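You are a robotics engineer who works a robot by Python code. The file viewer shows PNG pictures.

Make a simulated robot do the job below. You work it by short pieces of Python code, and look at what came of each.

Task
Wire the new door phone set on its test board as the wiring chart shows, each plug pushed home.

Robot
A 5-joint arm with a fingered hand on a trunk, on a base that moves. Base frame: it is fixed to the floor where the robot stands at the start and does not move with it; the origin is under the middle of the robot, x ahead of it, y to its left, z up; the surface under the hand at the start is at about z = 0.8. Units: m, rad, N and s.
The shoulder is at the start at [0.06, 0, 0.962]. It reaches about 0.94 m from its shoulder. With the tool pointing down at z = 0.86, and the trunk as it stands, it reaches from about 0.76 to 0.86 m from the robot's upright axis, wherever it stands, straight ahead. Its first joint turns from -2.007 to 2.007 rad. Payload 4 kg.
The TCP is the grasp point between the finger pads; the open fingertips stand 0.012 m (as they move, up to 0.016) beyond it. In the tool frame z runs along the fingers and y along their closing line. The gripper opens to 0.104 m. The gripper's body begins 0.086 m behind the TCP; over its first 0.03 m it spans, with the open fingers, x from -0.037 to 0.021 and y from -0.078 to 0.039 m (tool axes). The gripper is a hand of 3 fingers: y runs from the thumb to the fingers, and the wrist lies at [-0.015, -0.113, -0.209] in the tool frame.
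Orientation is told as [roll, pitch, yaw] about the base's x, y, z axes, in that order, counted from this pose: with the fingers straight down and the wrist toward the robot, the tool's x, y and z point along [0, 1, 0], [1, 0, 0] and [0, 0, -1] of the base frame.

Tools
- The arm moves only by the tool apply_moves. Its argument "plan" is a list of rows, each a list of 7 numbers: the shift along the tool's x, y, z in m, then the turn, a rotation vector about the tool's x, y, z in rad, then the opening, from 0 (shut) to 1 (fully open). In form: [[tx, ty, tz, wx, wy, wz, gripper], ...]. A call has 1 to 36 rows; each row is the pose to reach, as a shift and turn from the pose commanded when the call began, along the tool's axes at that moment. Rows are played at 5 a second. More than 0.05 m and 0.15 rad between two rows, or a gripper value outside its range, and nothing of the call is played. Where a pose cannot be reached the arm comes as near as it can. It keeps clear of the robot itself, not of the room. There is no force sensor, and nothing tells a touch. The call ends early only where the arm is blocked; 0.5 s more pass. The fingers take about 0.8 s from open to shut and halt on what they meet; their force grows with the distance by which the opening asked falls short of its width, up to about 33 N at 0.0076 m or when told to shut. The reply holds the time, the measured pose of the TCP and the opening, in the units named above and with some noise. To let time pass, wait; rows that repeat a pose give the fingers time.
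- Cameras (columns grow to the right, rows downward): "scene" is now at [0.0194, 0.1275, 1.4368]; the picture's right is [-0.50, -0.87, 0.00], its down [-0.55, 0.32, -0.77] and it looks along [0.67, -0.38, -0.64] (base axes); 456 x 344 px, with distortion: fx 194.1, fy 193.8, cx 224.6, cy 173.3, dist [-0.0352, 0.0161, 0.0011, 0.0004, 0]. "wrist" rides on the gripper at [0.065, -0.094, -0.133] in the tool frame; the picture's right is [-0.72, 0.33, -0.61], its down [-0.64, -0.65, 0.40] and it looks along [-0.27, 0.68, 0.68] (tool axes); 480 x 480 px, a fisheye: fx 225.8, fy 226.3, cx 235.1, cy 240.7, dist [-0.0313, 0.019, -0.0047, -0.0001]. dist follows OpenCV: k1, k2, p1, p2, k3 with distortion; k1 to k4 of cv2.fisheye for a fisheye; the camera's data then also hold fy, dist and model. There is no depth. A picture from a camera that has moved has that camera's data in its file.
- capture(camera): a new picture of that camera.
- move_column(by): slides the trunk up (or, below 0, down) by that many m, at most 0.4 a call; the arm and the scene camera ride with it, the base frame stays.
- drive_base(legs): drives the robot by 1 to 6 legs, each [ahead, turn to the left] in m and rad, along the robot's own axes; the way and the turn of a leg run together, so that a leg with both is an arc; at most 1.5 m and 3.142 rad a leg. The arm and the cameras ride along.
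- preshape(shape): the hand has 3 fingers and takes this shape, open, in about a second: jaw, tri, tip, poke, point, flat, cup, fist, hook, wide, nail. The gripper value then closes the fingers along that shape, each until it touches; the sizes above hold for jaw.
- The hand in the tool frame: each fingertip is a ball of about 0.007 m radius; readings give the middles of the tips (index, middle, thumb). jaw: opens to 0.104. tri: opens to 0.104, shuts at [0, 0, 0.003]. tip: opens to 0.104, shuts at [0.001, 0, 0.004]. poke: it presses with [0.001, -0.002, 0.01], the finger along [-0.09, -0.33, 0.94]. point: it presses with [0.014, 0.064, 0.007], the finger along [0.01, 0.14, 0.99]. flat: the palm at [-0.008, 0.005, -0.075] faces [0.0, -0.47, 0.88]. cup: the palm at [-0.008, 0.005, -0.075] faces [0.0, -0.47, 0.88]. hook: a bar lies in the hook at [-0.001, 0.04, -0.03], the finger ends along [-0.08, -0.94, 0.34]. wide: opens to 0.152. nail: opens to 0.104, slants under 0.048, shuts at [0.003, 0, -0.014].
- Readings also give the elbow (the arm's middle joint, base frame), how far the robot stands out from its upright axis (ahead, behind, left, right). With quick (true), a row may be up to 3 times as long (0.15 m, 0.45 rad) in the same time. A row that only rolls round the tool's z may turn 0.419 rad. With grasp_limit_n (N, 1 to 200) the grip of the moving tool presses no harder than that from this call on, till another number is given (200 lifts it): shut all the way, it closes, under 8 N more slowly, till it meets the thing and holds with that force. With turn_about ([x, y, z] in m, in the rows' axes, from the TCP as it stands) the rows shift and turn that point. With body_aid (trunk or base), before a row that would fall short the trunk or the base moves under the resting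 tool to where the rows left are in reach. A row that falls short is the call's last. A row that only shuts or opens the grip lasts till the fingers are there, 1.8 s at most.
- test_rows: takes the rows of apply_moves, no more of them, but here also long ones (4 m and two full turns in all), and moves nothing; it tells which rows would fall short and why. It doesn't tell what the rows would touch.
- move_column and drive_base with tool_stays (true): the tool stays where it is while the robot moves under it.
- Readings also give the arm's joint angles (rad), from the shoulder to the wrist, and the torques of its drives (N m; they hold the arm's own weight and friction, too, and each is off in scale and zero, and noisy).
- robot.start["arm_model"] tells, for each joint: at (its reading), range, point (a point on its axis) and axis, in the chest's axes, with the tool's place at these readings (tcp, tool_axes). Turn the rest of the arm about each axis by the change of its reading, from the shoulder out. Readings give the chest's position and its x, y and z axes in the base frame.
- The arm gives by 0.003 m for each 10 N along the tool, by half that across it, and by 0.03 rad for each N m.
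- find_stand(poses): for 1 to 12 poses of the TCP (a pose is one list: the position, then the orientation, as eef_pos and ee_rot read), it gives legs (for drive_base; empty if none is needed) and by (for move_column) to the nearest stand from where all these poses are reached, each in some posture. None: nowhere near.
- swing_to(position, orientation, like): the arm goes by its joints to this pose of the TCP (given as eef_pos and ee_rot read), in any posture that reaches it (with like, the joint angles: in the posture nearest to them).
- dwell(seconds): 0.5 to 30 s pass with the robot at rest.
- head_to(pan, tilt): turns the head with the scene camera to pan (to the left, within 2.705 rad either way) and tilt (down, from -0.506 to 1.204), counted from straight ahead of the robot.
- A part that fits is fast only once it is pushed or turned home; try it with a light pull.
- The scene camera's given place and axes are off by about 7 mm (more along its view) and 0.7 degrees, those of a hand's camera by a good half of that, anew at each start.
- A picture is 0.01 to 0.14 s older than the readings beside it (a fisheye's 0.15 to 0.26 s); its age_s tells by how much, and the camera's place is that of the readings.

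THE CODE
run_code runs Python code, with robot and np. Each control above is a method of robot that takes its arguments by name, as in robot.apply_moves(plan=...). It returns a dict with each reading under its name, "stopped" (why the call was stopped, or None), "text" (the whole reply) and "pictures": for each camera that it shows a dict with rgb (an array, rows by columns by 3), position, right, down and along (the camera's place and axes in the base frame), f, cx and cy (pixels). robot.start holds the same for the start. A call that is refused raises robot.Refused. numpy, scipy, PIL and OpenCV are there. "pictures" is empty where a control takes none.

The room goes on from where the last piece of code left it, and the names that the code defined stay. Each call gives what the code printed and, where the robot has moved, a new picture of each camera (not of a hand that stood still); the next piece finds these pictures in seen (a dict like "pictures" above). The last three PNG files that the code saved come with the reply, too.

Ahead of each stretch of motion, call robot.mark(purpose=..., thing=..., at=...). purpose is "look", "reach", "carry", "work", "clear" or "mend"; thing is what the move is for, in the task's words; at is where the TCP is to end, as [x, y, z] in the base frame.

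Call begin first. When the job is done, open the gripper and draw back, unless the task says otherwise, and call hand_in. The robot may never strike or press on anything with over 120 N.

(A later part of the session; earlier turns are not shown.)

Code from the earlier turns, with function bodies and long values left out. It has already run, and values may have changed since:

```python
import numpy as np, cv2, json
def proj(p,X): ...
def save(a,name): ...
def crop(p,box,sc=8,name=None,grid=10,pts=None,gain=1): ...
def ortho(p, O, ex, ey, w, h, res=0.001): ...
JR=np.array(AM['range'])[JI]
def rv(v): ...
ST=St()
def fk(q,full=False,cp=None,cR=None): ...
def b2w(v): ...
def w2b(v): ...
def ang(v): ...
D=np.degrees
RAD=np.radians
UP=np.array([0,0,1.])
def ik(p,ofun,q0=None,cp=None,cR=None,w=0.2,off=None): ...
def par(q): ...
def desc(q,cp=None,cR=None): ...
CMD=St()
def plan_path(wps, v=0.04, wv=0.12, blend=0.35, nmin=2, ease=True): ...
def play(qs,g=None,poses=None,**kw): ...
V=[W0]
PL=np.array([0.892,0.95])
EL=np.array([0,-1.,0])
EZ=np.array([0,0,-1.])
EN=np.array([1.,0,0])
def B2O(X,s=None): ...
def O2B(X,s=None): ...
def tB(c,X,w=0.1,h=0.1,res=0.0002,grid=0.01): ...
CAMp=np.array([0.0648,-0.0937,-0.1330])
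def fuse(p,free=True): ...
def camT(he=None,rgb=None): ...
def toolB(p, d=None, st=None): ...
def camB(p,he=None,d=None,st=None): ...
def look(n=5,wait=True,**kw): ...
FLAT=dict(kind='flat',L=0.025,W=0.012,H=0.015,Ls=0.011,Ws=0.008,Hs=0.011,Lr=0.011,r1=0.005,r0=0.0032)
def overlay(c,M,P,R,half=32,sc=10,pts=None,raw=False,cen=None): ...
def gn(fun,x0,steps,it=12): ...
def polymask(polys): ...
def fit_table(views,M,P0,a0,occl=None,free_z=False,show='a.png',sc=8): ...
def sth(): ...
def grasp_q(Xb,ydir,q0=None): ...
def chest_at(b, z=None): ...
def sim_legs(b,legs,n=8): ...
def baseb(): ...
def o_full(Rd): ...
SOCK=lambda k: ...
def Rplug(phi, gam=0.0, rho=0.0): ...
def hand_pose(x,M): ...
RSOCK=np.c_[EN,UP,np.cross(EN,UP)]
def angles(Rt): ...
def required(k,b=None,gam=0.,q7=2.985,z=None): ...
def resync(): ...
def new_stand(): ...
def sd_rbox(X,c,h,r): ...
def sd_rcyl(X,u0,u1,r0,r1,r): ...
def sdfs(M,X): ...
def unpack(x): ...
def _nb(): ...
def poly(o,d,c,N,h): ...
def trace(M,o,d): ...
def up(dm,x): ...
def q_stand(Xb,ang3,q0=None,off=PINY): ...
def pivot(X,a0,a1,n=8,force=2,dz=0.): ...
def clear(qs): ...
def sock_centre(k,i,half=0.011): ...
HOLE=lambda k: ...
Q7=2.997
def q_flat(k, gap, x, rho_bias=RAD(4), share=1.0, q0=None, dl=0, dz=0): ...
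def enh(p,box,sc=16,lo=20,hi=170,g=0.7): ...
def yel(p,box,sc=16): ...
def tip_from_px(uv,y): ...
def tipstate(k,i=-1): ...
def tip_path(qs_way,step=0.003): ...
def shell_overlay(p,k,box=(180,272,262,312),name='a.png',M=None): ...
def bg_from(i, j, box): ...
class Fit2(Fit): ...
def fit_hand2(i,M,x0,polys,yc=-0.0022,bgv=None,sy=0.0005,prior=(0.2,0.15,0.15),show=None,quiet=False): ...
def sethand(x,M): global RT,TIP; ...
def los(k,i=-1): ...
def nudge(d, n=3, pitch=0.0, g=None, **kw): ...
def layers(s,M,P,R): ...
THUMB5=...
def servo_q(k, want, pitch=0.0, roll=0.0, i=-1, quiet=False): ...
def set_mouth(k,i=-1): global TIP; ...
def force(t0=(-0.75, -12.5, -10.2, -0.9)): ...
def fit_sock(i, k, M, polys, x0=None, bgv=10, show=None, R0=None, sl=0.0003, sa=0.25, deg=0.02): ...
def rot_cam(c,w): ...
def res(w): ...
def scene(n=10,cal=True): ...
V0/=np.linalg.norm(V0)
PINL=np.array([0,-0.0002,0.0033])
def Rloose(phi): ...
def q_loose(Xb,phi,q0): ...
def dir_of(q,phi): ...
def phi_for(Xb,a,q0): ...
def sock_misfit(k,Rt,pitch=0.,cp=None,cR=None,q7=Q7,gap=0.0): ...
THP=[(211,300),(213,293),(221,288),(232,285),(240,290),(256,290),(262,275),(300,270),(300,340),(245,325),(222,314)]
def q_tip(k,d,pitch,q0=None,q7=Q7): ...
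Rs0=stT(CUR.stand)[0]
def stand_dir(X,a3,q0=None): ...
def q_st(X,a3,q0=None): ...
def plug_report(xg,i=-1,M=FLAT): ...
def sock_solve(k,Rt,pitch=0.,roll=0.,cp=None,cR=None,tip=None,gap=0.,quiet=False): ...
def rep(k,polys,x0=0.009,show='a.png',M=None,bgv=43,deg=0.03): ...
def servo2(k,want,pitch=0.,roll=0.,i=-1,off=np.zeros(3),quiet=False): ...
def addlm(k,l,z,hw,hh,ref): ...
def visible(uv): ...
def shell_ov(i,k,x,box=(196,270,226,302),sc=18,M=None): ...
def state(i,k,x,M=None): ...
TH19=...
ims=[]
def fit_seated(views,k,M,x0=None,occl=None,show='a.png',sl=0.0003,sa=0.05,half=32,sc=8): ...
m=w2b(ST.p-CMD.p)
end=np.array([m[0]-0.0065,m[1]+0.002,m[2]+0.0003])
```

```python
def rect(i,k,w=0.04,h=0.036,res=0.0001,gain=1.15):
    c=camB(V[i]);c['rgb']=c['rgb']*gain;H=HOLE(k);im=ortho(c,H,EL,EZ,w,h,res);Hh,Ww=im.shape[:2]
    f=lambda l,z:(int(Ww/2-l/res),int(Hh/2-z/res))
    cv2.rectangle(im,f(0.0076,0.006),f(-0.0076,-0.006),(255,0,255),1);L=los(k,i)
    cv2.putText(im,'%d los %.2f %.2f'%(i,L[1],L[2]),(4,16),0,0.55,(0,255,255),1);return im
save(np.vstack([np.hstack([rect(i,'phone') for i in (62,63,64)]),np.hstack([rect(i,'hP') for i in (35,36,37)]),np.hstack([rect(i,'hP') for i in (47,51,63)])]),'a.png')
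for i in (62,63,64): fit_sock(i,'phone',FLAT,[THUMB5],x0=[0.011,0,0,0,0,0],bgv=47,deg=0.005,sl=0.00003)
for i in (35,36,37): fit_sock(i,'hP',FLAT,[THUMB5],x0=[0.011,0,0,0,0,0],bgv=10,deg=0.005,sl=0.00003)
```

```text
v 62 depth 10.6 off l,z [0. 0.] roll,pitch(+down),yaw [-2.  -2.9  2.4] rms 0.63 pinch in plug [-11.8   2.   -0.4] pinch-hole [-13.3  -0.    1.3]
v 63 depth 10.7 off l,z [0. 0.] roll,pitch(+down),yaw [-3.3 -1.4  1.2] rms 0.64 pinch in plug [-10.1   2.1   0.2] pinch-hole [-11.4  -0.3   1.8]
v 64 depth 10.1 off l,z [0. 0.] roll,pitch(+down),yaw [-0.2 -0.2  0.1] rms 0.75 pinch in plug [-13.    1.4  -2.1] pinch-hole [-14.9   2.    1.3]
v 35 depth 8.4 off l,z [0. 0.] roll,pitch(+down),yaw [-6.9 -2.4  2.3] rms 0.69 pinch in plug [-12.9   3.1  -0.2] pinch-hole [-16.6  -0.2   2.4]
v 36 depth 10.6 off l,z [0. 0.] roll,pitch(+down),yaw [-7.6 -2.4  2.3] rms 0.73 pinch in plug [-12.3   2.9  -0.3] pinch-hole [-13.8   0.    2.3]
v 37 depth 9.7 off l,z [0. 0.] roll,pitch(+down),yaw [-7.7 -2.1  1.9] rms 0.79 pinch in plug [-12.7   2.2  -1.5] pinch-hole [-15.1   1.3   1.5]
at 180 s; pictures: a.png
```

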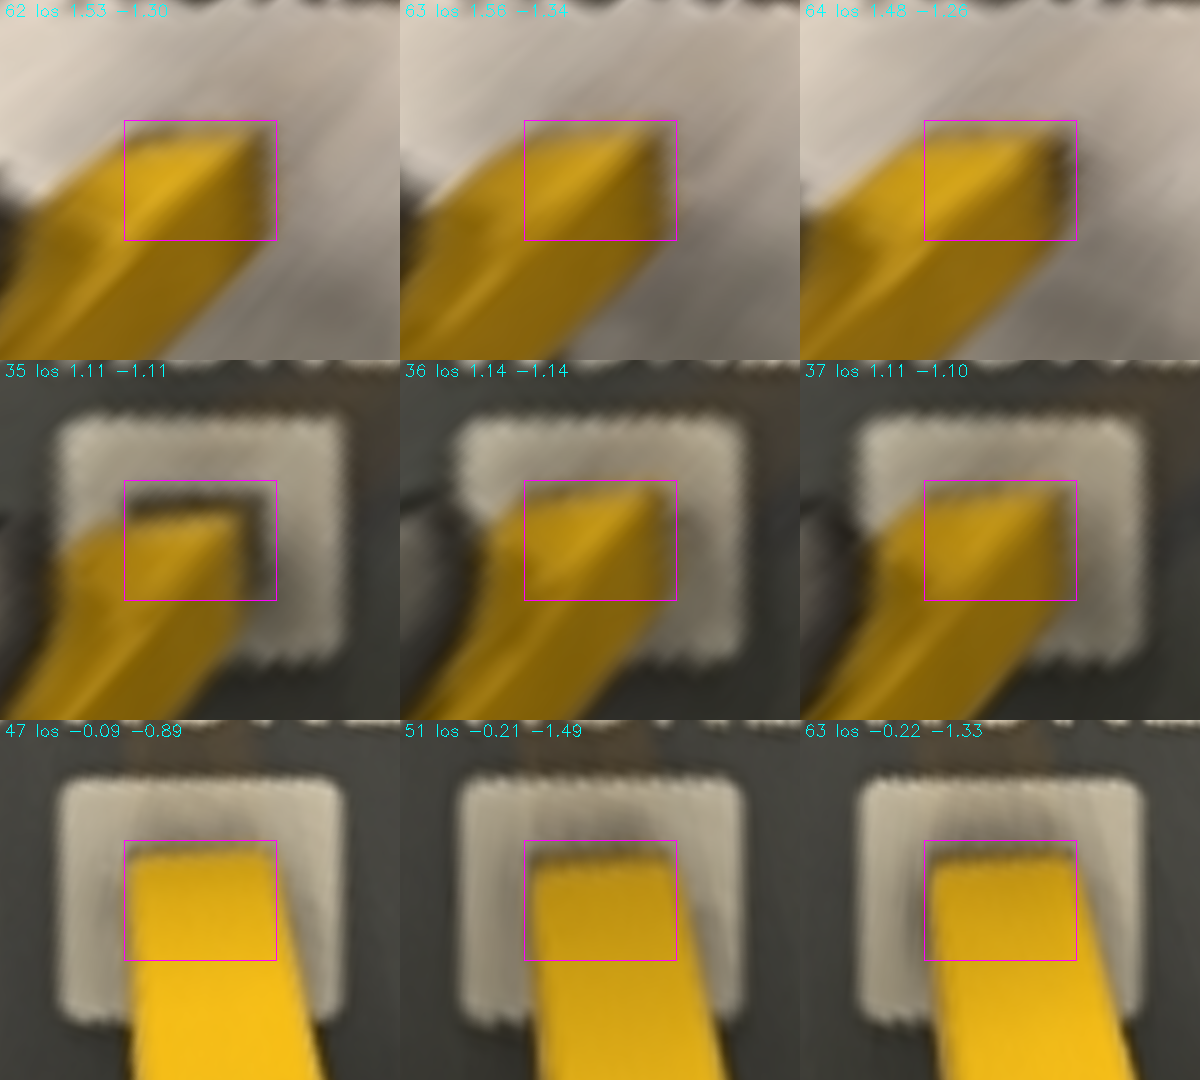

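```python
tp,tR=toolB(V[-1]);cur=tp+tR@PINL-HOLE('phone');m=w2b(V[-1]['tp']-V[-1]['cp']);TIP=PINL.copy()
nudge([m*0.6,m],g=[0,0]);nudge([[0,0,0],[0,0,0]],g=[0.17,0.17])
want=np.array([-0.0335,-0.0003,-0.0008]);dl=want-cur;print(dl)
nudge([dl*0.3,dl*0.7,dl])
nudge([[0,0,0]],g=[0],grasp_limit_n=20)
x=rep('phone',[THUMB5],0.0105,bgv=47,deg=0.005);print(V[-1]['tips'])
```

```text
t 180.6 tcp(b) [ 0.8721 -0.0859  0.8492]  meas-cmd mm [ 1.8 -0.4 -1.3] mrad [-0.  2. -3.] w 0.0058 chest z 0.9614
t 181.5 tcp(b) [ 0.8688 -0.0851  0.8499]  meas-cmd mm [-1.4  0.3 -0.6] mrad [-1. -1.  3.] w 0.0199 chest z 0.9614
[-0.01781391 -0.00206434 -0.00071052]
t 182.6 tcp(b) [ 0.8523 -0.0861  0.8502]  meas-cmd mm [-0.2  1.1  0.4] mrad [-1. -1.  3.] w 0.0186 chest z 0.9614
t 183.9 tcp(b) [ 0.8518 -0.086   0.8507]  meas-cmd mm [-0.7  1.3  0.9] mrad [1. 0. 2.] w 0.0018 chest z 0.9615
pinch-hole [-34.8   1.1  -0.9] cmd-meas [ 0.6 -1.2  0.1] F [-0.3  0.4 -0.2]
v 65 depth 10.6 off l,z [ 0.1 -0.1] roll,pitch(+down),yaw [-3.1 -1.6  1.1] rms 0.65 pinch in plug [-32.5   1.6  -1.9] pinch-hole [-34.    1.4   0.5]
[[ 0.0013  0.0094  0.0036]
 [-0.0082 -0.0034 -0.0541]
 [ 0.     -0.0078  0.0038]]
at 184 s; pictures: scene, wrist, a.png
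```

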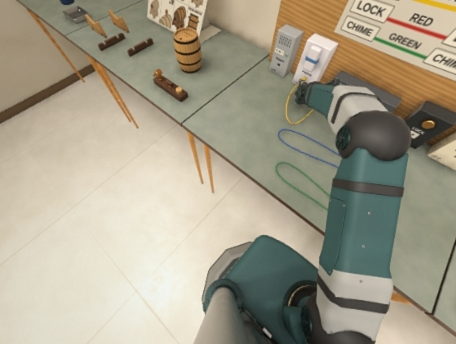

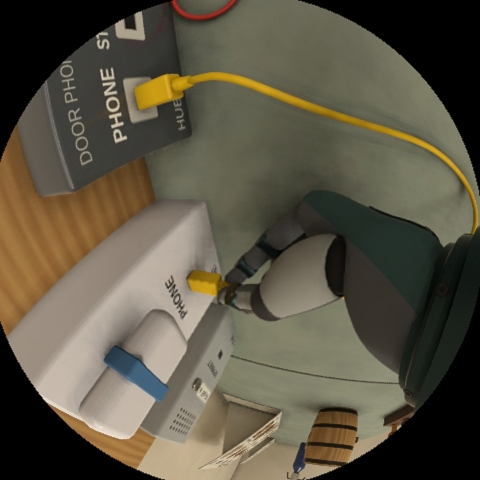

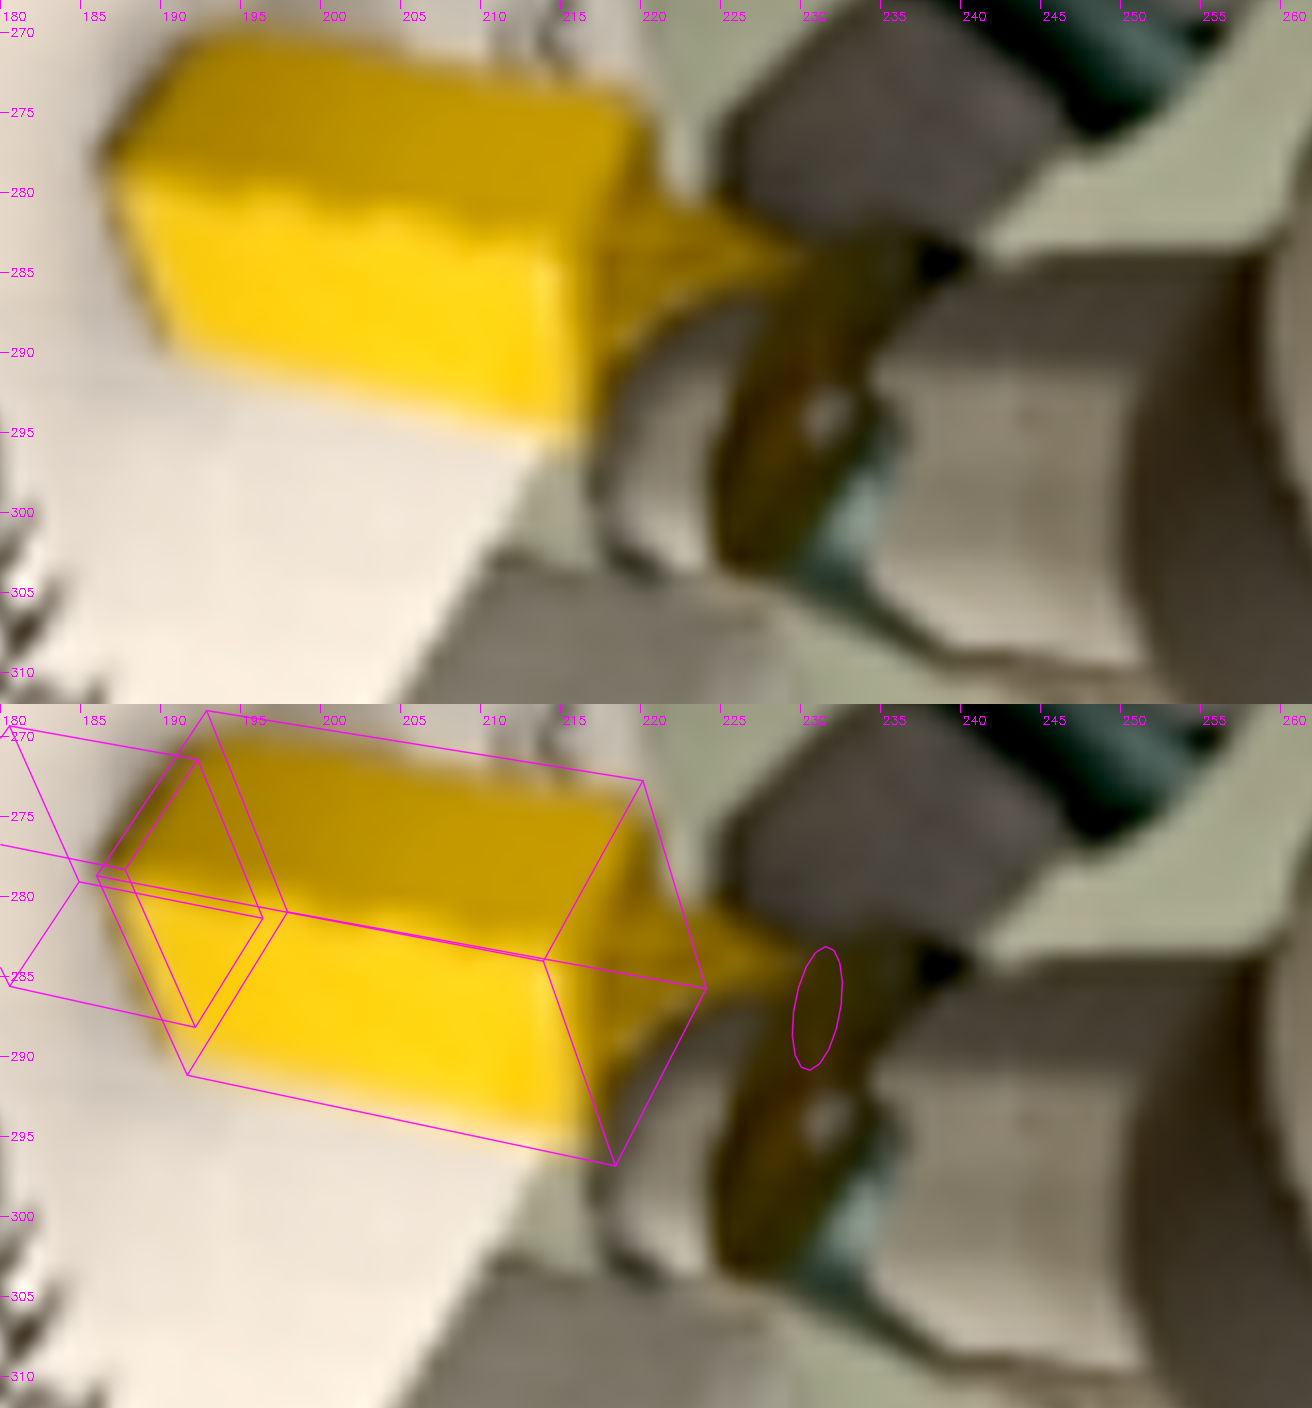

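```python
nudge([[0.004,-0.001,0.0003],[0.008,-0.002,0.001],[0.012,-0.003,0.002],[0.016,-0.004,0.003],[0.020,-0.005,0.004],[0.023,-0.0055,0.0045]])
TH66=[(214,300),(217,290),(225,284),(235,280),(245,282),(258,282),(266,268),(300,270),(300,340),(245,325),(220,314)]
ID66=[(222,280),(228,266),(240,250),(275,250),(252,276),(243,285),(229,286)]
x=rep('phone',[TH66,ID66],0.0105,bgv=47,deg=0.005);print(V[-1]['tips'])
i=len(V)-1;fit_sock(i,'phone',FLAT,[TH66,ID66],x0=[0.011,0,0,0,0,0],bgv=47,deg=0.005,sl=0.00003)
save(np.hstack([rect(j,'phone') for j in (63,65,i)]),'b.png')
```

```text
t 186.1 tcp(b) [ 0.8585 -0.089   0.8503]  meas-cmd mm [-16.8   4.   -4. ] mrad [-12.  11.  11.] w 0.0006 chest z 0.9613
pinch-hole [-28.2  -2.6   0.7] cmd-meas [16.7 -3.7  3.8] F [43.9 10.4 -0.2]
v 66 depth 10.7 off l,z [-0.1 -0.1] roll,pitch(+down),yaw [-4.4 -2.4  2. ] rms 0.49 pinch in plug [-26.1   3.2   1.5] pinch-hole [-27.4  -2.3   2.1]
[[ 0.0013  0.0094  0.0036]
 [-0.008  -0.0037 -0.0575]
 [-0.0058 -0.0048  0.0023]]
v 66 depth 10.7 off l,z [-0. -0.] roll,pitch(+down),yaw [-3.9 -2.7  2.3] rms 0.49 pinch in plug [-26.1   3.3   1.4] pinch-hole [-27.4  -2.3   2.1]
at 187 s; pictures: scene, wrist, a.png, b.png
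```

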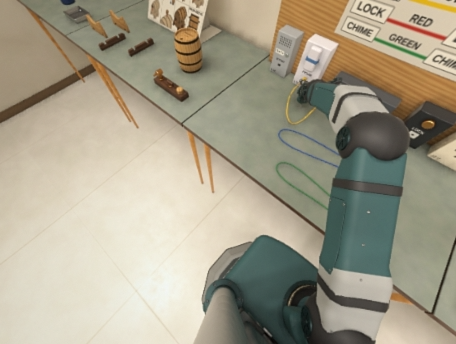

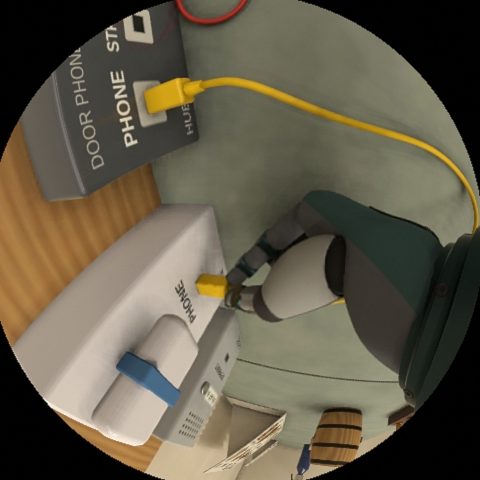

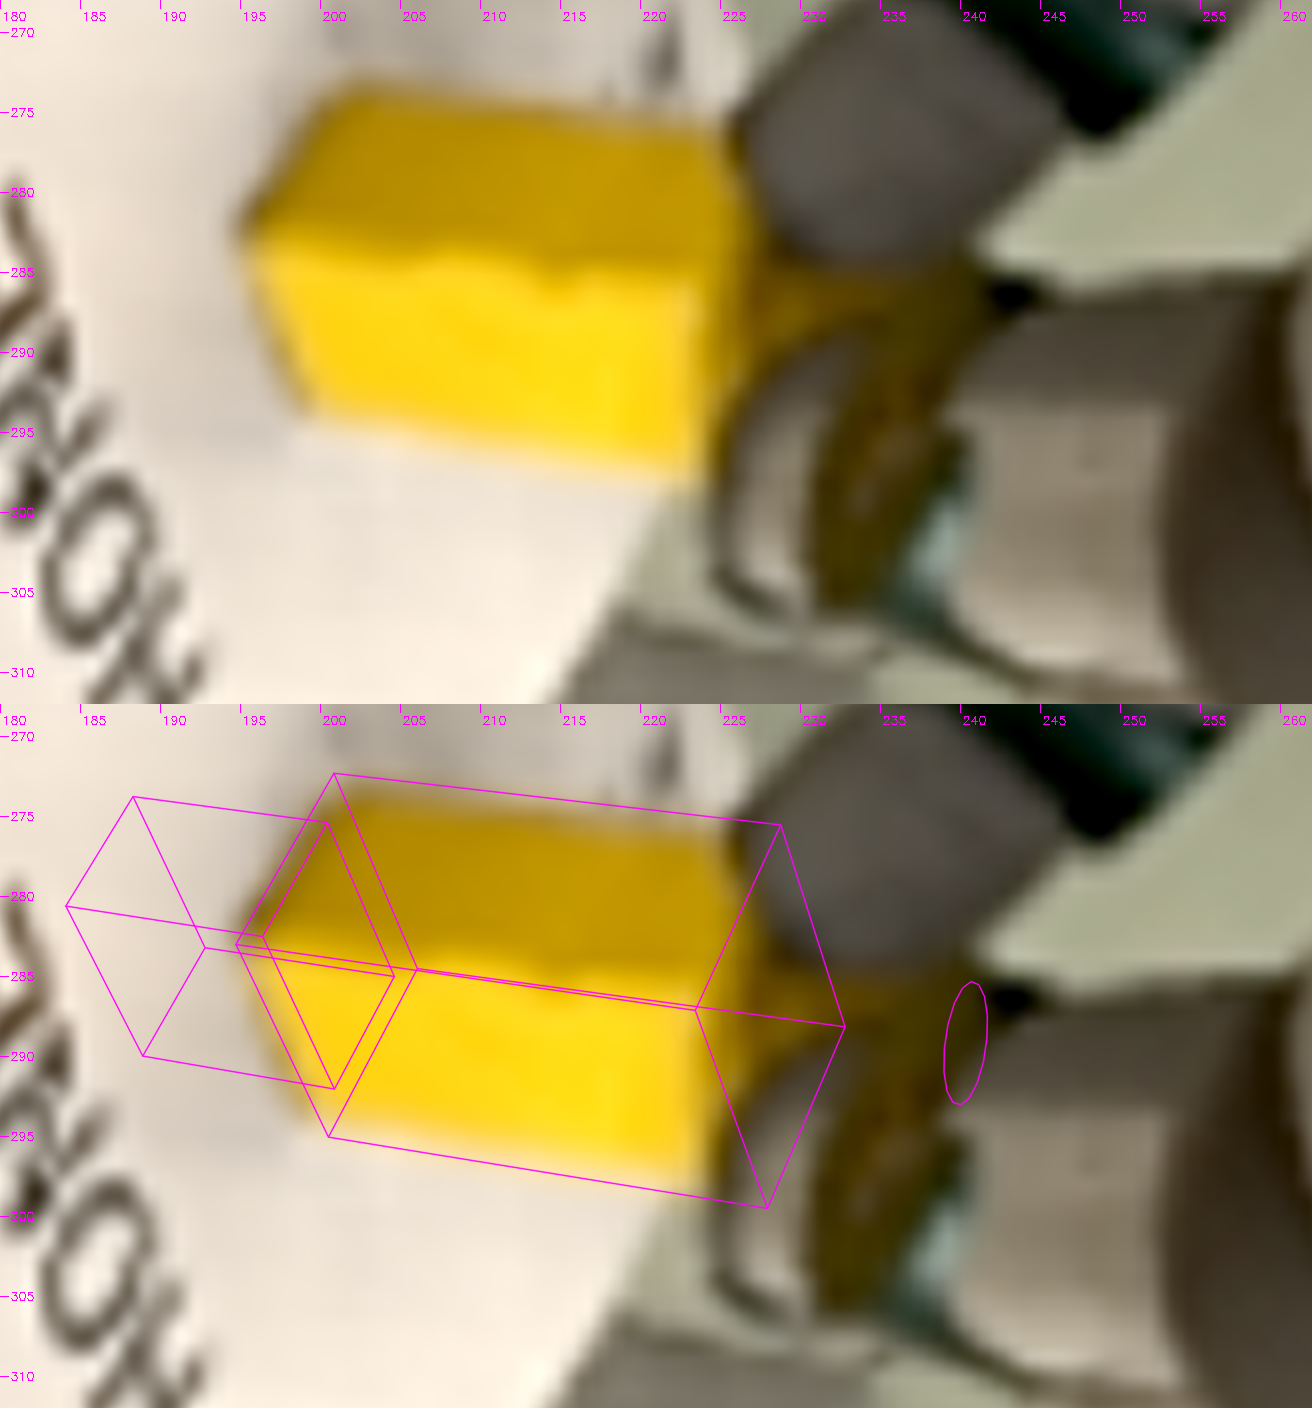

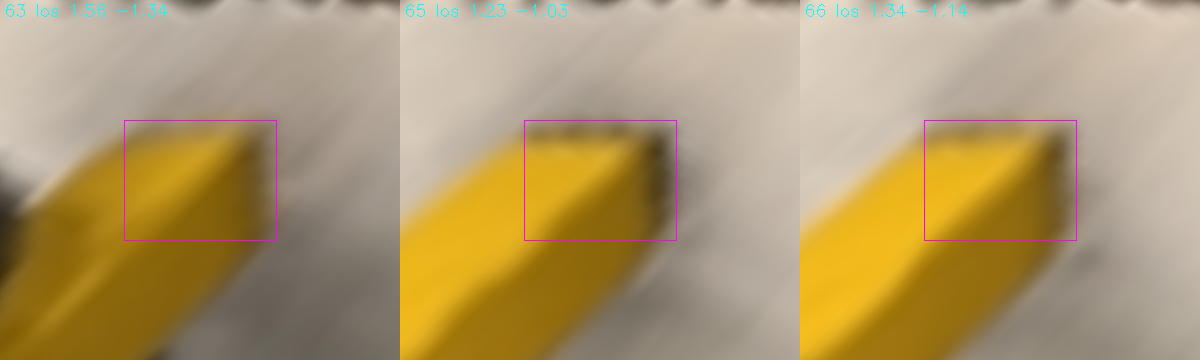

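```python
print(JR, baseb())
b0=baseb()
def try_sock(k,b,phi,g=-3,rho=7,push=0.0):
    cp,cR=chest_at(b,0.9617);Rt=Rplug(RAD(phi),RAD(g),RAD(rho))
    q=sock_solve(k,Rt,0,cp=cp,cR=cR,gap=-push,tip=PINL+Rt[:,0]*0.028);print('    ',k,np.round(b,2),phi,push,q.round(2))
for k,phi in (('street',45),('hS',64)):
    for push in (0,0.011+0.016):
        try_sock(k,b0,phi,push=push)
for dh in (30,45):
    try_sock('street',b0+[0,0,RAD(dh)],45,push=0.027)
for dl in (0.05,0.1):
    try_sock('street',b0+[0,dl,0],48,push=0.027)
S1=scene(12);save(tB(S1,np.array([0.65,-0.35,0.805]),0.9,0.56,0.0007,0.05),'a.png')
```

```text
[[-1.95477  1.95477]
 [-0.31416  2.70526]
 [ 0.03491  2.56563]
 [-2.00713  2.00713]
 [-3.0119   3.0119 ]] [ 0.11428938 -0.52103112 -0.03080429]
q7 2.98 misfit [ 0.  -0.   1.4] over bench 9 e 0.0000
     street [ 0.11 -0.52 -0.03] 45 0 [-0.73  1.26  0.59  0.42  2.98]
q7 3.00 misfit [ 2.1 -1.1 -0.3] over bench 6 e 0.0047
     street [ 0.11 -0.52 -0.03] 45 0.027 [-0.72  1.42  0.3   0.51  3.  ]
q7 2.98 misfit [-0.  -0.   0.3] over bench 7 e 0.0000
     hS [ 0.11 -0.52 -0.03] 64 0 [-0.38  0.69  1.71 -0.19  2.98]
q7 2.98 misfit [-0.  -0.  -0.5] over bench 7 e 0.0000
     hS [ 0.11 -0.52 -0.03] 64 0.027 [-0.37  0.75  1.6  -0.13  2.98]
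q7 2.98 misfit [ 0.  -0.  -1.4] over bench 9 e 0.0000
     street [ 0.11 -0.52  0.49] 45 0.027 [-0.16  1.34  0.42  0.5   2.98]
q7 2.98 misfit [ 0.  -0.  -2.4] over bench 9 e 0.0000
     street [ 0.11 -0.52  0.75] 45 0.027 [0.12 1.35 0.41 0.5  2.98]
q7 2.98 misfit [ 0.  -0.   0.9] over bench 8 e 0.0000
     street [ 0.11 -0.47 -0.03] 48 0.027 [-0.67  1.19  0.72  0.34  2.98]
q7 2.98 misfit [ 0.  -0.  -1.8] over bench 8 e 0.0000
     street [ 0.11 -0.42 -0.03] 48 0.027 [-0.62  1.06  0.98  0.22  2.98]
at 187 s; pictures: a.png
```

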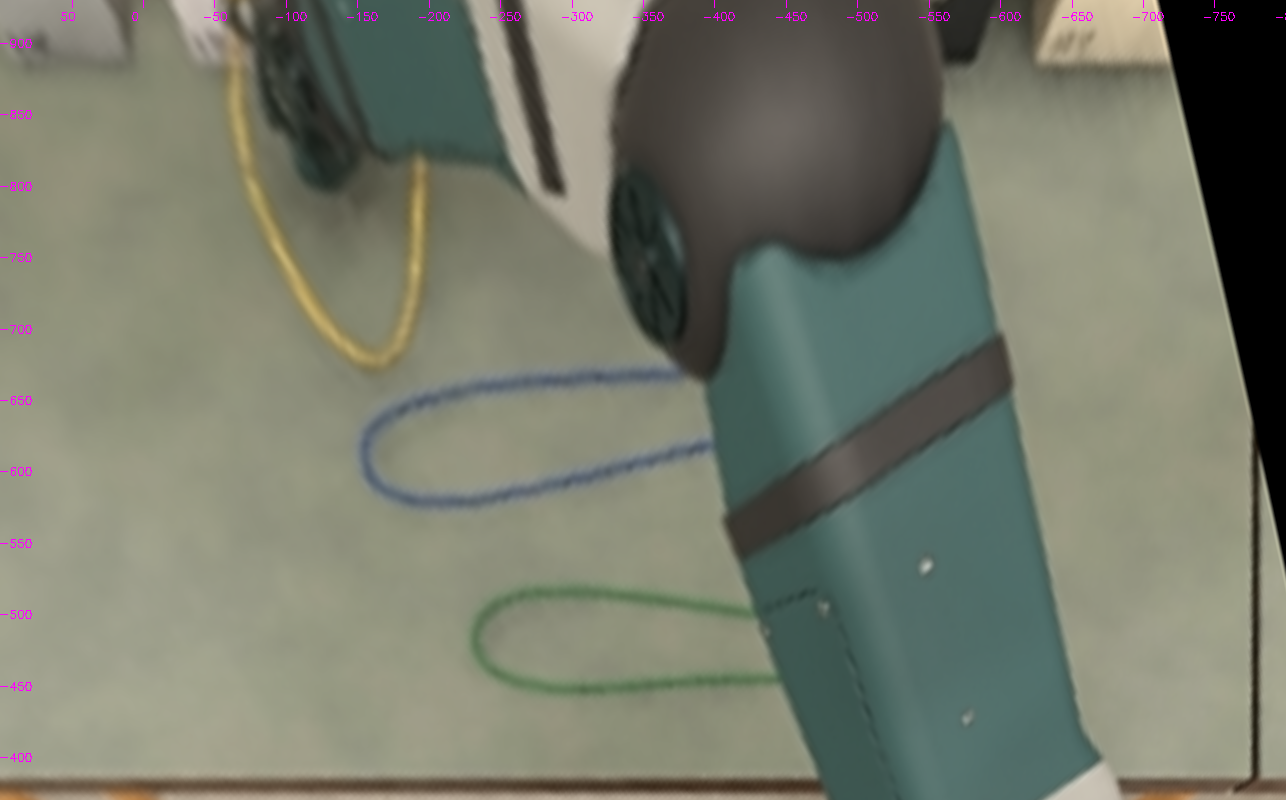

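```python
def q_in(Xb,a,lean=0.,q7=2.9):
    # pinch point Xb, plug direction a, plug along tool +x; level line of the fingertips
    def of(R,q):
        v=R@V0;return [v[2]-np.sin(lean),(ang(-v)+sth()-(a-np.pi/2)+np.pi)%(2*np.pi)-np.pi]
    return ik(B2O(Xb),of,[0,0.9,1.2,1.7,q7],off=PINL)
for a in (-75,-81,-87):
    for q7 in (2.9,-2.9):
        q,e=q_in(np.array([0.663,-0.485,0.813]),RAD(a),q7=q7);print(a,'%.4f'%e,desc(q))
B1c=np.array([0.663,-0.485,0.813])
qg,e=q_in(B1c+UP*0.04,RAD(-78));print(desc(qg))
q0=ik(ST.p,o_full(ST.R),ST.q)[0];P,R=fk(q0);p0=par(q0)
w1=p0.copy();w1[:3]+=-R[:,2]*0.05+UP*0.015
w2=np.r_[B2O([0.70,-0.25,0.90]),2.8,2.95]
w3=par(qg);w3[:3]+=UP*0.035+b2w([0.0,0.04,0]);w3[3]-=0.15
qs=plan_path([w1,w2,w3,par(qg)],v=0.035,wv=0.12);print(len(qs));clear(qs)
for q in qs[::3]: print(desc(q))
```

```text
-75 0.0000 q [-0.12  0.87  1.19  1.79  2.93] tcp [ 0.659 -0.485  0.816] tilt -7.7 ytilt 3.1 ydir -165.2 wrist [ 0.783 -0.466  1.019] elbow [ 0.453 -0.496  1.152] cam [ 0.777 -0.539  0.934]
-75 0.0409 q [-0.18  0.88  1.18  1.79 -3.  ] tcp [ 0.657 -0.468  0.816] tilt 5.2 ytilt 3.1 ydir -177.7 wrist [ 0.779 -0.429  1.017] elbow [ 0.453 -0.479  1.15 ] cam [ 0.76  -0.516  0.949]
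-81 0.0099 q [-0.12  0.87  1.19  1.79  3.  ] tcp [ 0.66  -0.489  0.816] tilt -5.1 ytilt 3.1 ydir -168.6 wrist [ 0.782 -0.468  1.02 ] elbow [ 0.453 -0.497  1.153] cam [ 0.773 -0.544  0.938]
-81 0.0230 q [-0.17  0.88  1.18  1.79 -3.  ] tcp [ 0.658 -0.475  0.816] tilt 5.2 ytilt 3.1 ydir -178.5 wrist [ 0.781 -0.438  1.017] elbow [ 0.454 -0.483  1.15 ] cam [ 0.76  -0.525  0.949]
-87 0.0278 q [-0.11  0.87  1.19  1.79  3.  ] tcp [ 0.66  -0.496  0.816] tilt -5.1 ytilt 3.1 ydir -169.4 wrist [ 0.783 -0.477  1.02 ] elbow [ 0.453 -0.501  1.153] cam [ 0.773 -0.553  0.938]
-87 0.0051 q [-0.15  0.88  1.18  1.79 -3.  ] tcp [ 0.659 -0.482  0.816] tilt 5.2 ytilt 3.1 ydir -179.4 wrist [ 0.783 -0.447  1.017] elbow [ 0.454 -0.487  1.149] cam [ 0.761 -0.534  0.949]
q [-0.13  0.82  1.16  1.87  3.  ] tcp [ 0.659 -0.485  0.856] tilt -5.1 ytilt 3.1 ydir -168.1 wrist [ 0.782 -0.464  1.06 ] elbow [ 0.443 -0.496  1.166] cam [ 0.774 -0.54   0.978]
18
over bench mm [16. 24. 34. 44. 56. 67. 76. 79. 81. 80. 79. 79. 78. 77. 74. 67. 51. 44.] to face mm [ 19.  49.  75. 100. 123. 144. 161. 164. 159. 151. 142. 132. 123. 114.
  93.  72.  55.  48.]
q [-0.59  0.89  1.27  0.09  3.  ] tcp [ 0.86  -0.1    0.858] tilt 68.3 ytilt -83.1 ydir -74.4 wrist [ 0.681 -0.201  0.978] elbow [ 0.414 -0.369  1.146] cam [ 0.79  -0.221  0.965]
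q [-0.58  0.61  1.62  0.21  2.99] tcp [ 0.781 -0.161  0.878] tilt 24.7 ytilt -75.8 ydir -117.8 wrist [ 0.622 -0.247  1.034] elbow [ 0.362 -0.405  1.22 ] cam [ 0.728 -0.269  1.006]
q [-0.53  0.42  1.72  0.62  2.96] tcp [ 0.716 -0.238  0.895] tilt 7.8 ytilt -58.7 ydir -135.4 wrist [ 0.603 -0.289  1.098] elbow [ 0.321 -0.441  1.257] cam [ 0.698 -0.321  1.048]
q [-0.43  0.42  1.62  1.05  2.97] tcp [ 0.686 -0.314  0.897] tilt 0.8 ytilt -39.9 ydir -146.6 wrist [ 0.637 -0.325  1.13 ] elbow [ 0.33  -0.455  1.256] cam [ 0.709 -0.374  1.06 ]
q [-0.32  0.54  1.43  1.45  2.99] tcp [ 0.672 -0.385  0.894] tilt -2.5 ytilt -21.3 ydir -155.9 wrist [ 0.696 -0.368  1.131] elbow [ 0.369 -0.464  1.234] cam [ 0.737 -0.433  1.049]
q [-0.19  0.72  1.24  1.79  3.  ] tcp [ 0.659 -0.457  0.881] tilt -4.5 ytilt -3.0 ydir -164.8 wrist [ 0.758 -0.432  1.096] elbow [ 0.419 -0.484  1.193] cam [ 0.763 -0.507  1.013]
at 187 s; pictures: none, as the robot has not moved
```

```python
robot.mark(purpose='clear',thing='yellow plug in the PHONE unit',at=list(w1[:3]))
m=w2b(ST.p-CMD.p);TIP=PINL.copy();end=m+[-0.005,0.002,-0.0005]
nudge([end*s for s in (0.35,0.7,1,1,1)],g=[0,0,0,0.12,0.19])
q0=ik(CMD.p,o_full(CMD.R),CMD.q)[0];P,R=fk(q0);w1=par(q0);w1[:3]+=-R[:,2]*0.05+UP*0.012
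robot.mark(purpose='reach',thing='far blue plug',at=list(fk(qg)[0]))
qs=plan_path([w1,w2,w3,par(qg)],v=0.035,wv=0.12)
play(qs,[0.19]*len(qs))
p=look(verbose=1);c=camB(p)
save(tB(c,np.array([0.65,-0.49,0.809]),0.14,0.12,0.00014),'a.png')
```

```text
t 188.6 tcp(b) [ 0.8531 -0.0869  0.8504]  meas-cmd mm [-0.6  0.1  0.4] mrad [ 3. -0.  0.] w 0.0196 chest z 0.9615
t 192.7 tcp(b) [ 0.6611 -0.486   0.8578]  meas-cmd mm [ 0.8 -0.5  3.1] mrad [ 1.  2. -0.] w 0.0196 chest z 0.9615
he [-2.4 -0.9  3.  -0.7  3.3  2.1  2.   1.2  2.9 -0.6] +- [0.3 0.3 0.6 0.8 0.8 0.9] planes [0.8881 0.9463] [0.7 0.8] sock z 0.8503 stand 1 [ 0.5  0.2 11.6]
 v 67 0 rms 0.00 d [0. 0. 0. 0. 0. 0.]
at 193 s; pictures: scene, wrist, a.png
```

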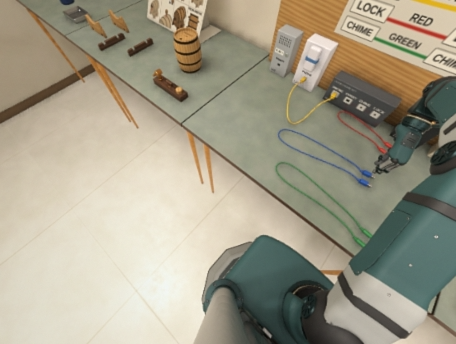

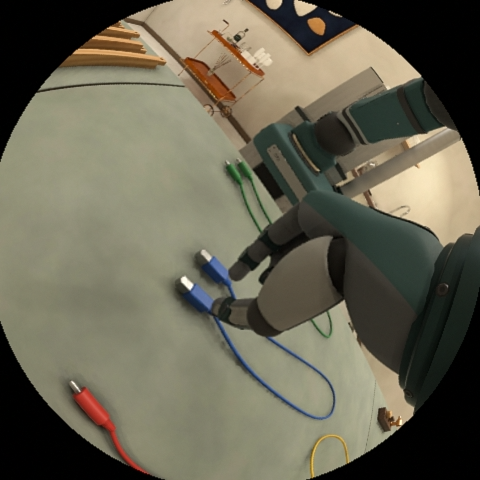

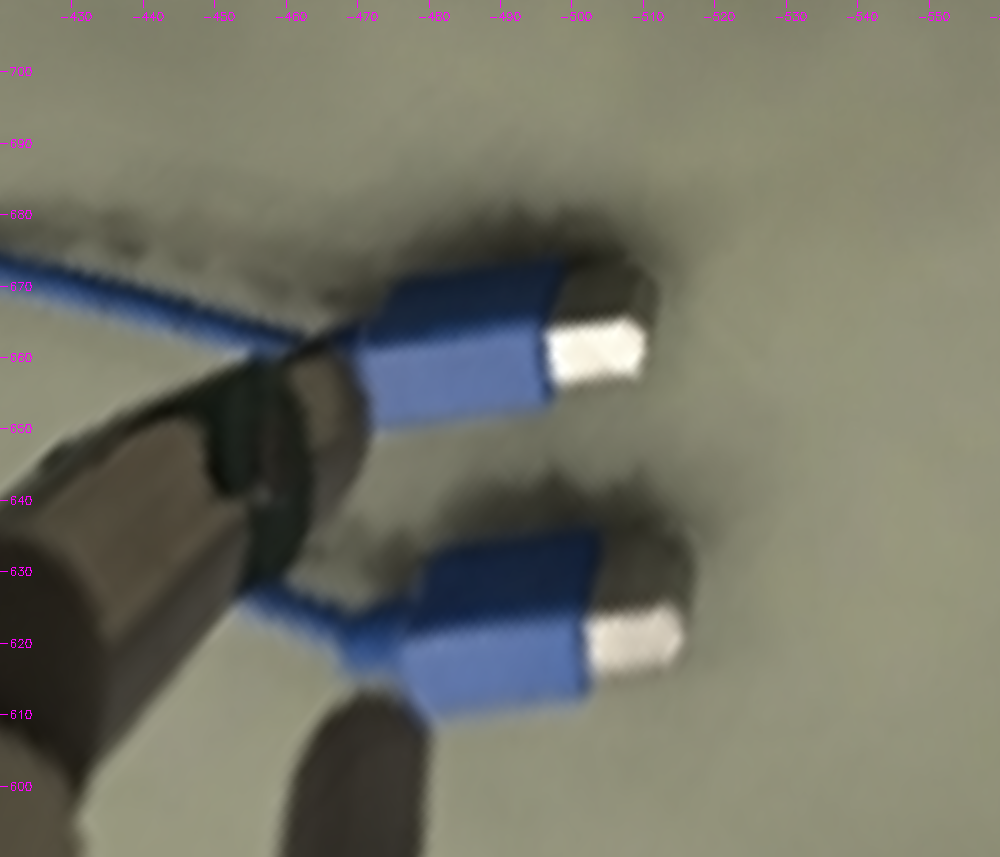

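```python
i=67;p=V[i];print(w2b(p['tp']-p['cp'])*1e3,w2b(p['raw']['position']-p['fR']@CAMp-p['cp'])*1e3);fuse(p,False)
PB1,aB1=fit_table([i],FLAT,np.array([0.666,-0.499,0.8088]),RAD(-82),occl={i:polymask([TH19])},sc=9,show='a.png')
PB2,aB2=fit_table([i],FLAT,np.array([0.627,-0.504,0.8088]),RAD(-82),occl={i:polymask([TH19,[(225,275),(240,250),(275,250),(250,283),(232,284)]])},sc=9,show='b.png')
c=camB(p);save(np.hstack([crop(c,(60,370,130,450),9),cv2.resize(tB(c,np.array([0.795,-0.49,0.8065]),0.08,0.08,0.00012,0.005),(720,720))]),'c.png')
```

```text
[ 0.97426984 -0.25311142  3.19844662] [ 0.76658929 -0.6387633   1.32639443]
plug front [ 0.6638 -0.4986  0.8088] dir -82.0 rms 0.35
plug front [ 0.6245 -0.5036  0.8088] dir -82.0 rms 0.33
at 193 s; pictures: a.png, b.png, c.png
```

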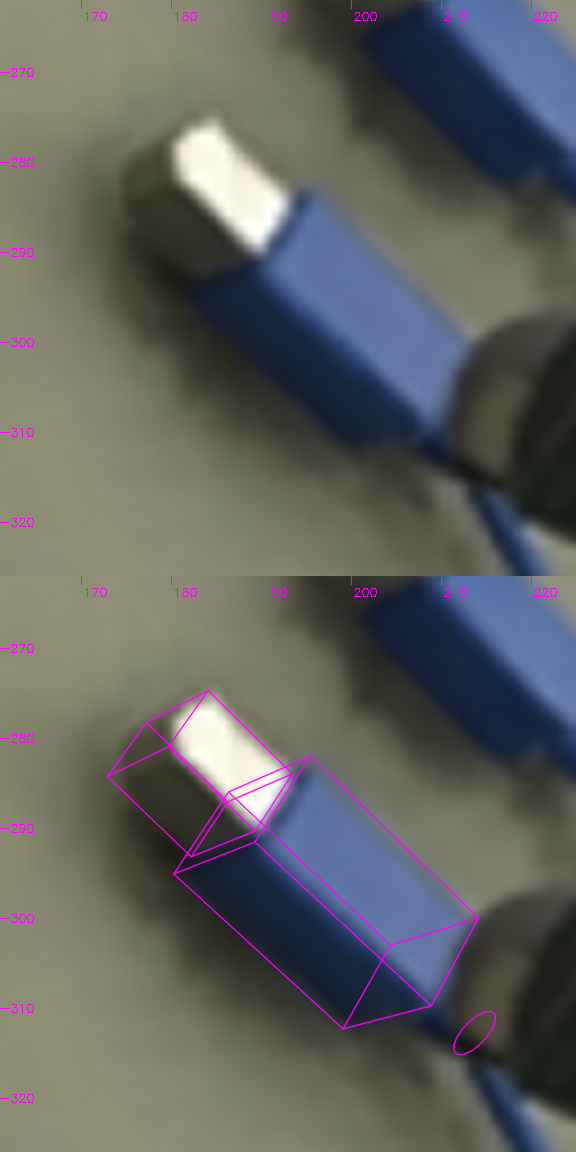

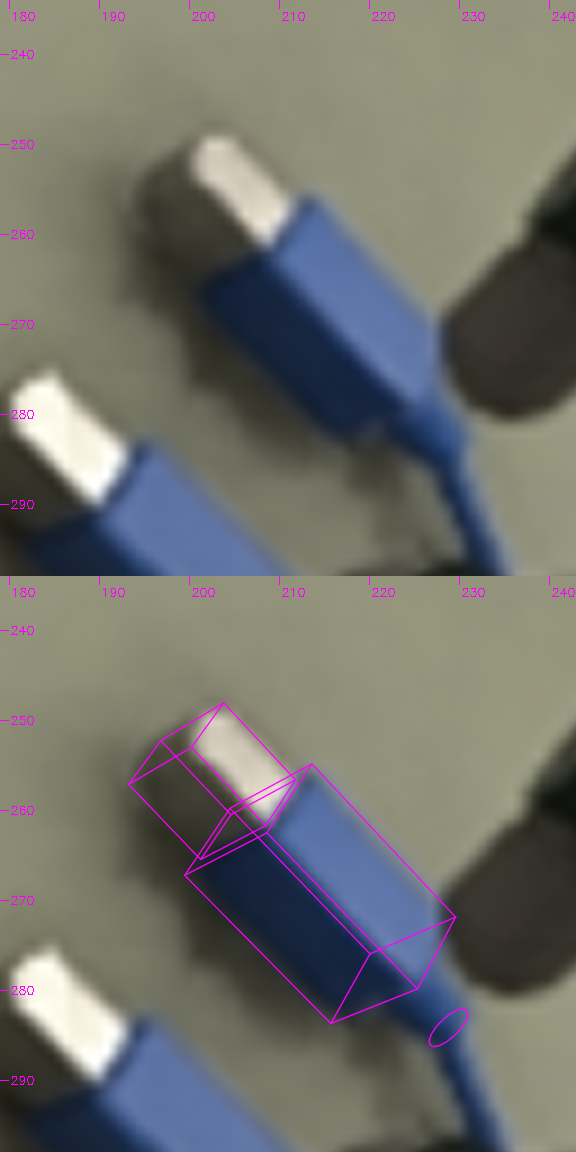

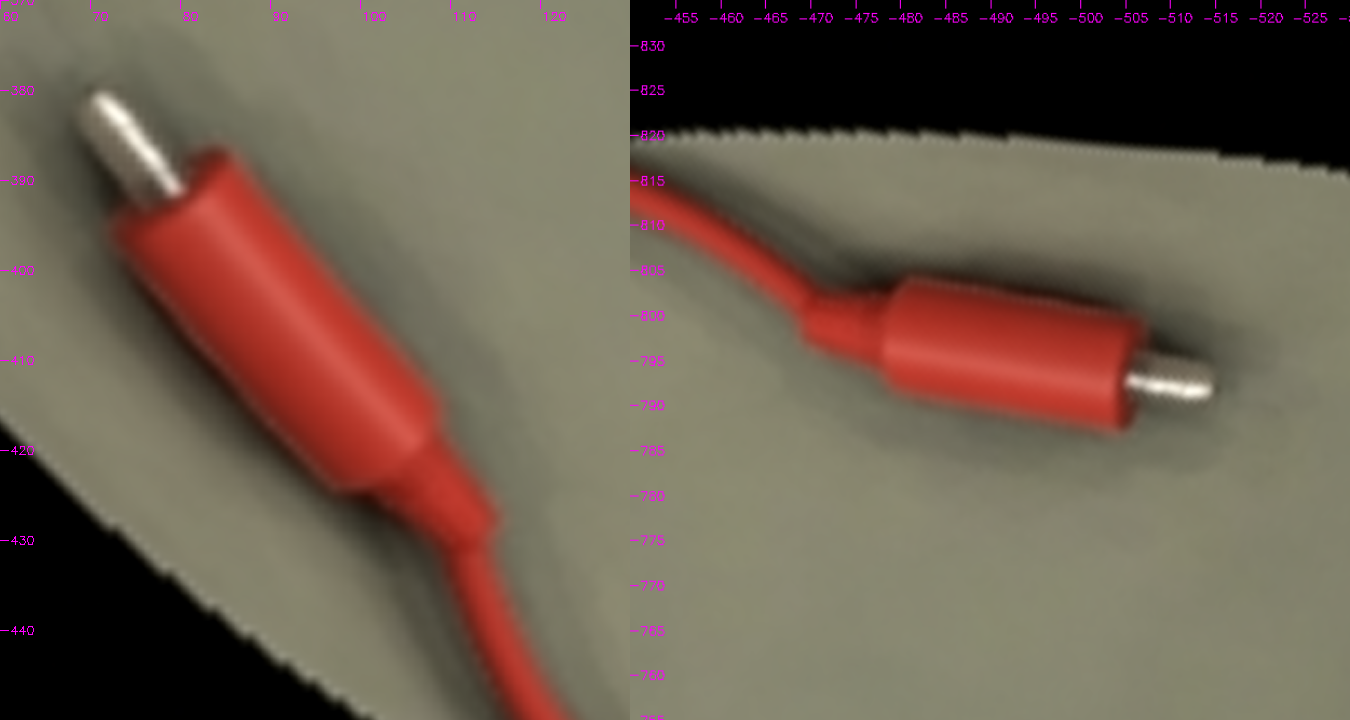

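```python
X=PB1-0.016*np.array([np.cos(aB1),np.sin(aB1),0]);X[2]=0.8112
def q_in7(Xb,q7=Q7): return ik(B2O(Xb),lambda R,q:[(R@V0)[2],q[4]-q7],[0,0.9,1.2,1.7,q7*0.99],off=PINL)[0]
qa=q_in7(X-np.array([0.0007,0,0]));print(desc(qa));wa=par(qa);wb=wa.copy();wb[2]+=0.018
qs=plan_path([wb,wa],v=0.012,wv=0.06);play(qs,[0.19]*len(qs))
print('pinch',O2B(ST.p+ST.R@PINL).round(4),X)
```

```text
q [-0.13  0.86  1.21  1.78  3.  ] tcp [ 0.657 -0.483  0.814] tilt -5.4 ytilt 3.1 ydir -167.6 wrist [ 0.78  -0.461  1.018] elbow [ 0.452 -0.494  1.155] cam [ 0.772 -0.537  0.936]
t 194.6 tcp(b) [ 0.6578 -0.482   0.8144]  meas-cmd mm [ 0.6  0.8 -0.1] mrad [-5.  1.  2.] w 0.0196 chest z 0.9615
pinch [ 0.6615 -0.4819  0.8111] [ 0.66163169 -0.48271446  0.8112    ]
at 195 s; pictures: scene, wrist
```

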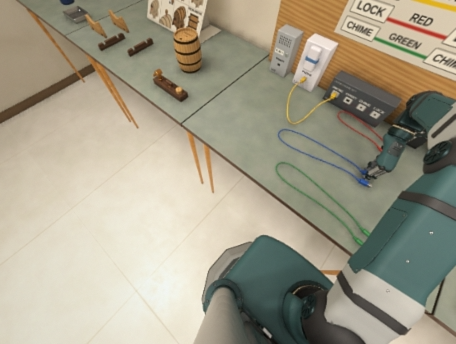

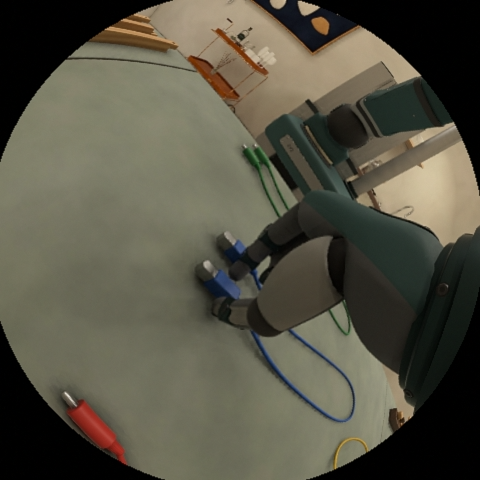

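```python
q0=ik(CMD.p,o_full(CMD.R),CMD.q)[0];q1=q_in7(X-np.array([0.0007,0,-0.0013]))
play([q1,q1],[0.19,0],grasp_limit_n=8)
p=look(verbose=0,ba=False);i=len(V)-1;print(p['tips'],p['width'])
xg=fit_hand2(i,FLAT,np.array([0,0,0.007,RAD(-5),RAD(-3),0.0]),[THP],yc=-0.0005,bgv=None);plug_report(xg)
save(overlay(camT(rgb=V[-1]['rgb']),*hand_pose(xg,FLAT),raw=True,half=40),'b.png')
Xp=np.array([0.665,0.085,0.8125])
def pivot_path(X0,ph0,ph1,lean0,lean1,dz,slide,n=10,q0=None):
    qs=[];q=q0 if q0 is not None else [-0.9,0.8,1.5,0.2,ph0*1.5];w=np.ones(n);w[0]=0.5;w[-1]=0.5
    qe=q_st(X0,[ph1,0,lean1],[-0.9,0.8,1.6,-0.4,1.0]);y=Rs0@fk(qe)[1][:,1];y[2]=0;y/=np.linalg.norm(y)
    for s in np.cumsum(w)/w.sum():
        q=q_st(X0+UP*dz*s+y*slide*s**2.5,[ph0+(ph1-ph0)*s,0,lean0+(lean1-lean0)*min(1,s*1.3)],q);qs.append(q)
    return qs
qd=q_st(Xp+UP*0.003,[RAD(5),0,RAD(2)],[-0.9,0.8,1.5,0.2,0.1]);print(desc(qd))
p0=par(q1);w1=p0.copy();w1[2]+=0.06;w1[3]-=0.2;w1[4]-=0.3
w2=np.r_[B2O([0.67,-0.24,0.885]),3.05,1.5];w3=par(qd);w3[:3]+=b2w([0.003,-0.04,0.05]);w3[3]+=0.1;w3[4]+=0.15
qs=plan_path([w1,w2,w3,par(qd)],v=0.035,wv=0.14);print(len(qs));clear(qs)
for q in qs[::3]: print(desc(q),'u',w2b(fk(q)[1]@Rplug(*xg[3:])[:,0]).round(2))
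```

```text
t 195.7 tcp(b) [ 0.6566 -0.4833  0.8158]  meas-cmd mm [-0.6 -0.5  0. ] mrad [-3.  1.  2.] w 0.0105 chest z 0.9615
[[ 0.0016  0.0105  0.0037]
 [-0.009  -0.0031 -0.0524]
 [ 0.0001 -0.0125  0.0025]] 0.0097
v 68 grip mm [ 1.2 -0.4  6.6] phi 1.7 gam -5.0 rho 1.6 rms 1.04 tip px [199.87 265.75]
plug front [ 0.6628 -0.4987  0.8074] dir -82.2 pitch -6.7 roll -2.3 pinch [ 0.6605 -0.483   0.8125] pinch in plug [-16.3  -0.2   3.2]
q [-0.89  1.04  0.86  0.56  0.14] tcp [0.668 0.085 0.819] tilt 5.0 ytilt 2.0 ydir 43.0 wrist [ 0.603 -0.022  1.022] elbow [ 0.376 -0.285  1.101] cam [0.56  0.056 0.954]
30
over bench mm [15. 38. 52. 57. 60. 62. 63. 63. 64. 65. 65. 66. 66. 66. 66. 66. 65. 65.
 64. 63. 62. 61. 60. 58. 57. 54. 49. 35. 15.  6.] to face mm [ 58.  74.  89.  96.  97.  98.  99. 101. 104. 109. 114. 120. 127. 136.
 145. 154. 149. 146. 144. 143. 144. 147. 151. 151. 152. 155. 159. 165.
 170. 172.]
q [-0.13  0.81  1.25  1.75  2.94] tcp [ 0.657 -0.483  0.828] tilt -7.2 ytilt 0.5 ydir -165.2 wrist [ 0.772 -0.464  1.036] elbow [ 0.442 -0.496  1.169] cam [ 0.77  -0.537  0.951] u [ 0.17 -0.97 -0.15]
q [-0.15  0.61  1.41  1.59  2.61] tcp [ 0.658 -0.459  0.872] tilt -13.6 ytilt -13.4 ydir -148.5 wrist [ 0.73  -0.456  1.1  ] elbow [ 0.396 -0.496  1.219] cam [ 0.763 -0.506  1.005] u [ 0.48 -0.83 -0.28]
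q [-0.24  0.54  1.48  1.43  2.31] tcp [ 0.661 -0.404  0.879] tilt -14.4 ytilt -24.1 ydir -127.9 wrist [ 0.702 -0.412  1.114] elbow [ 0.374 -0.48   1.234] cam [ 0.761 -0.432  1.02 ] u [ 0.78 -0.56 -0.29]
q [-0.33  0.51  1.52  1.28  2.02] tcp [ 0.664 -0.345  0.881] tilt -10.2 ytilt -32.4 ydir -104.4 wrist [ 0.681 -0.366  1.118] elbow [ 0.361 -0.464  1.24 ] cam [ 0.752 -0.352  1.032] u [ 0.95 -0.21 -0.22]
q [-0.42  0.5   1.52  1.14  1.73] tcp [ 0.667 -0.285  0.883] tilt -1.6 ytilt -36.8 ydir -77.7 wrist [ 0.665 -0.321  1.119] elbow [ 0.355 -0.448  1.241] cam [ 0.734 -0.274  1.044] u [ 0.98  0.18 -0.1 ]
q [-0.51  0.54  1.48  1.02  1.43] tcp [ 0.669 -0.222  0.883] tilt 7.8 ytilt -35.9 ydir -50.0 wrist [ 0.653 -0.272  1.115] elbow [ 0.355 -0.427  1.234] cam [ 0.708 -0.197  1.052] u [0.84 0.54 0.03]
q [-0.61  0.6   1.39  0.91  1.14] tcp [ 0.67  -0.155  0.88 ] tilt 14.4 ytilt -30.4 ydir -24.3 wrist [ 0.645 -0.217  1.109] elbow [ 0.36  -0.401  1.22 ] cam [ 0.675 -0.125  1.053] u [0.57 0.81 0.14]
q [-0.7   0.7   1.25  0.83  0.84] tcp [ 0.67  -0.085  0.876] tilt 16.5 ytilt -22.0 ydir -1.7 wrist [ 0.636 -0.157  1.101] elbow [ 0.367 -0.37   1.198] cam [ 0.638 -0.059  1.047] u [0.2  0.96 0.2 ]
q [-0.79  0.82  1.07  0.76  0.53] tcp [ 0.671 -0.012  0.871] tilt 14.1 ytilt -12.1 ydir 18.7 wrist [ 0.626 -0.097  1.09 ] elbow [ 0.372 -0.335  1.166] cam [ 0.603 -0.003  1.032] u [-0.19  0.96  0.19]
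q [-0.87  0.98  0.88  0.66  0.23] tcp [0.67  0.062 0.848] tilt 7.5 ytilt -1.7 ydir 37.6 wrist [ 0.611 -0.037  1.057] elbow [ 0.376 -0.298  1.12 ] cam [0.57  0.044 0.991] u [-0.53  0.84  0.1 ]
at 196 s; pictures: scene, wrist, b.png
```

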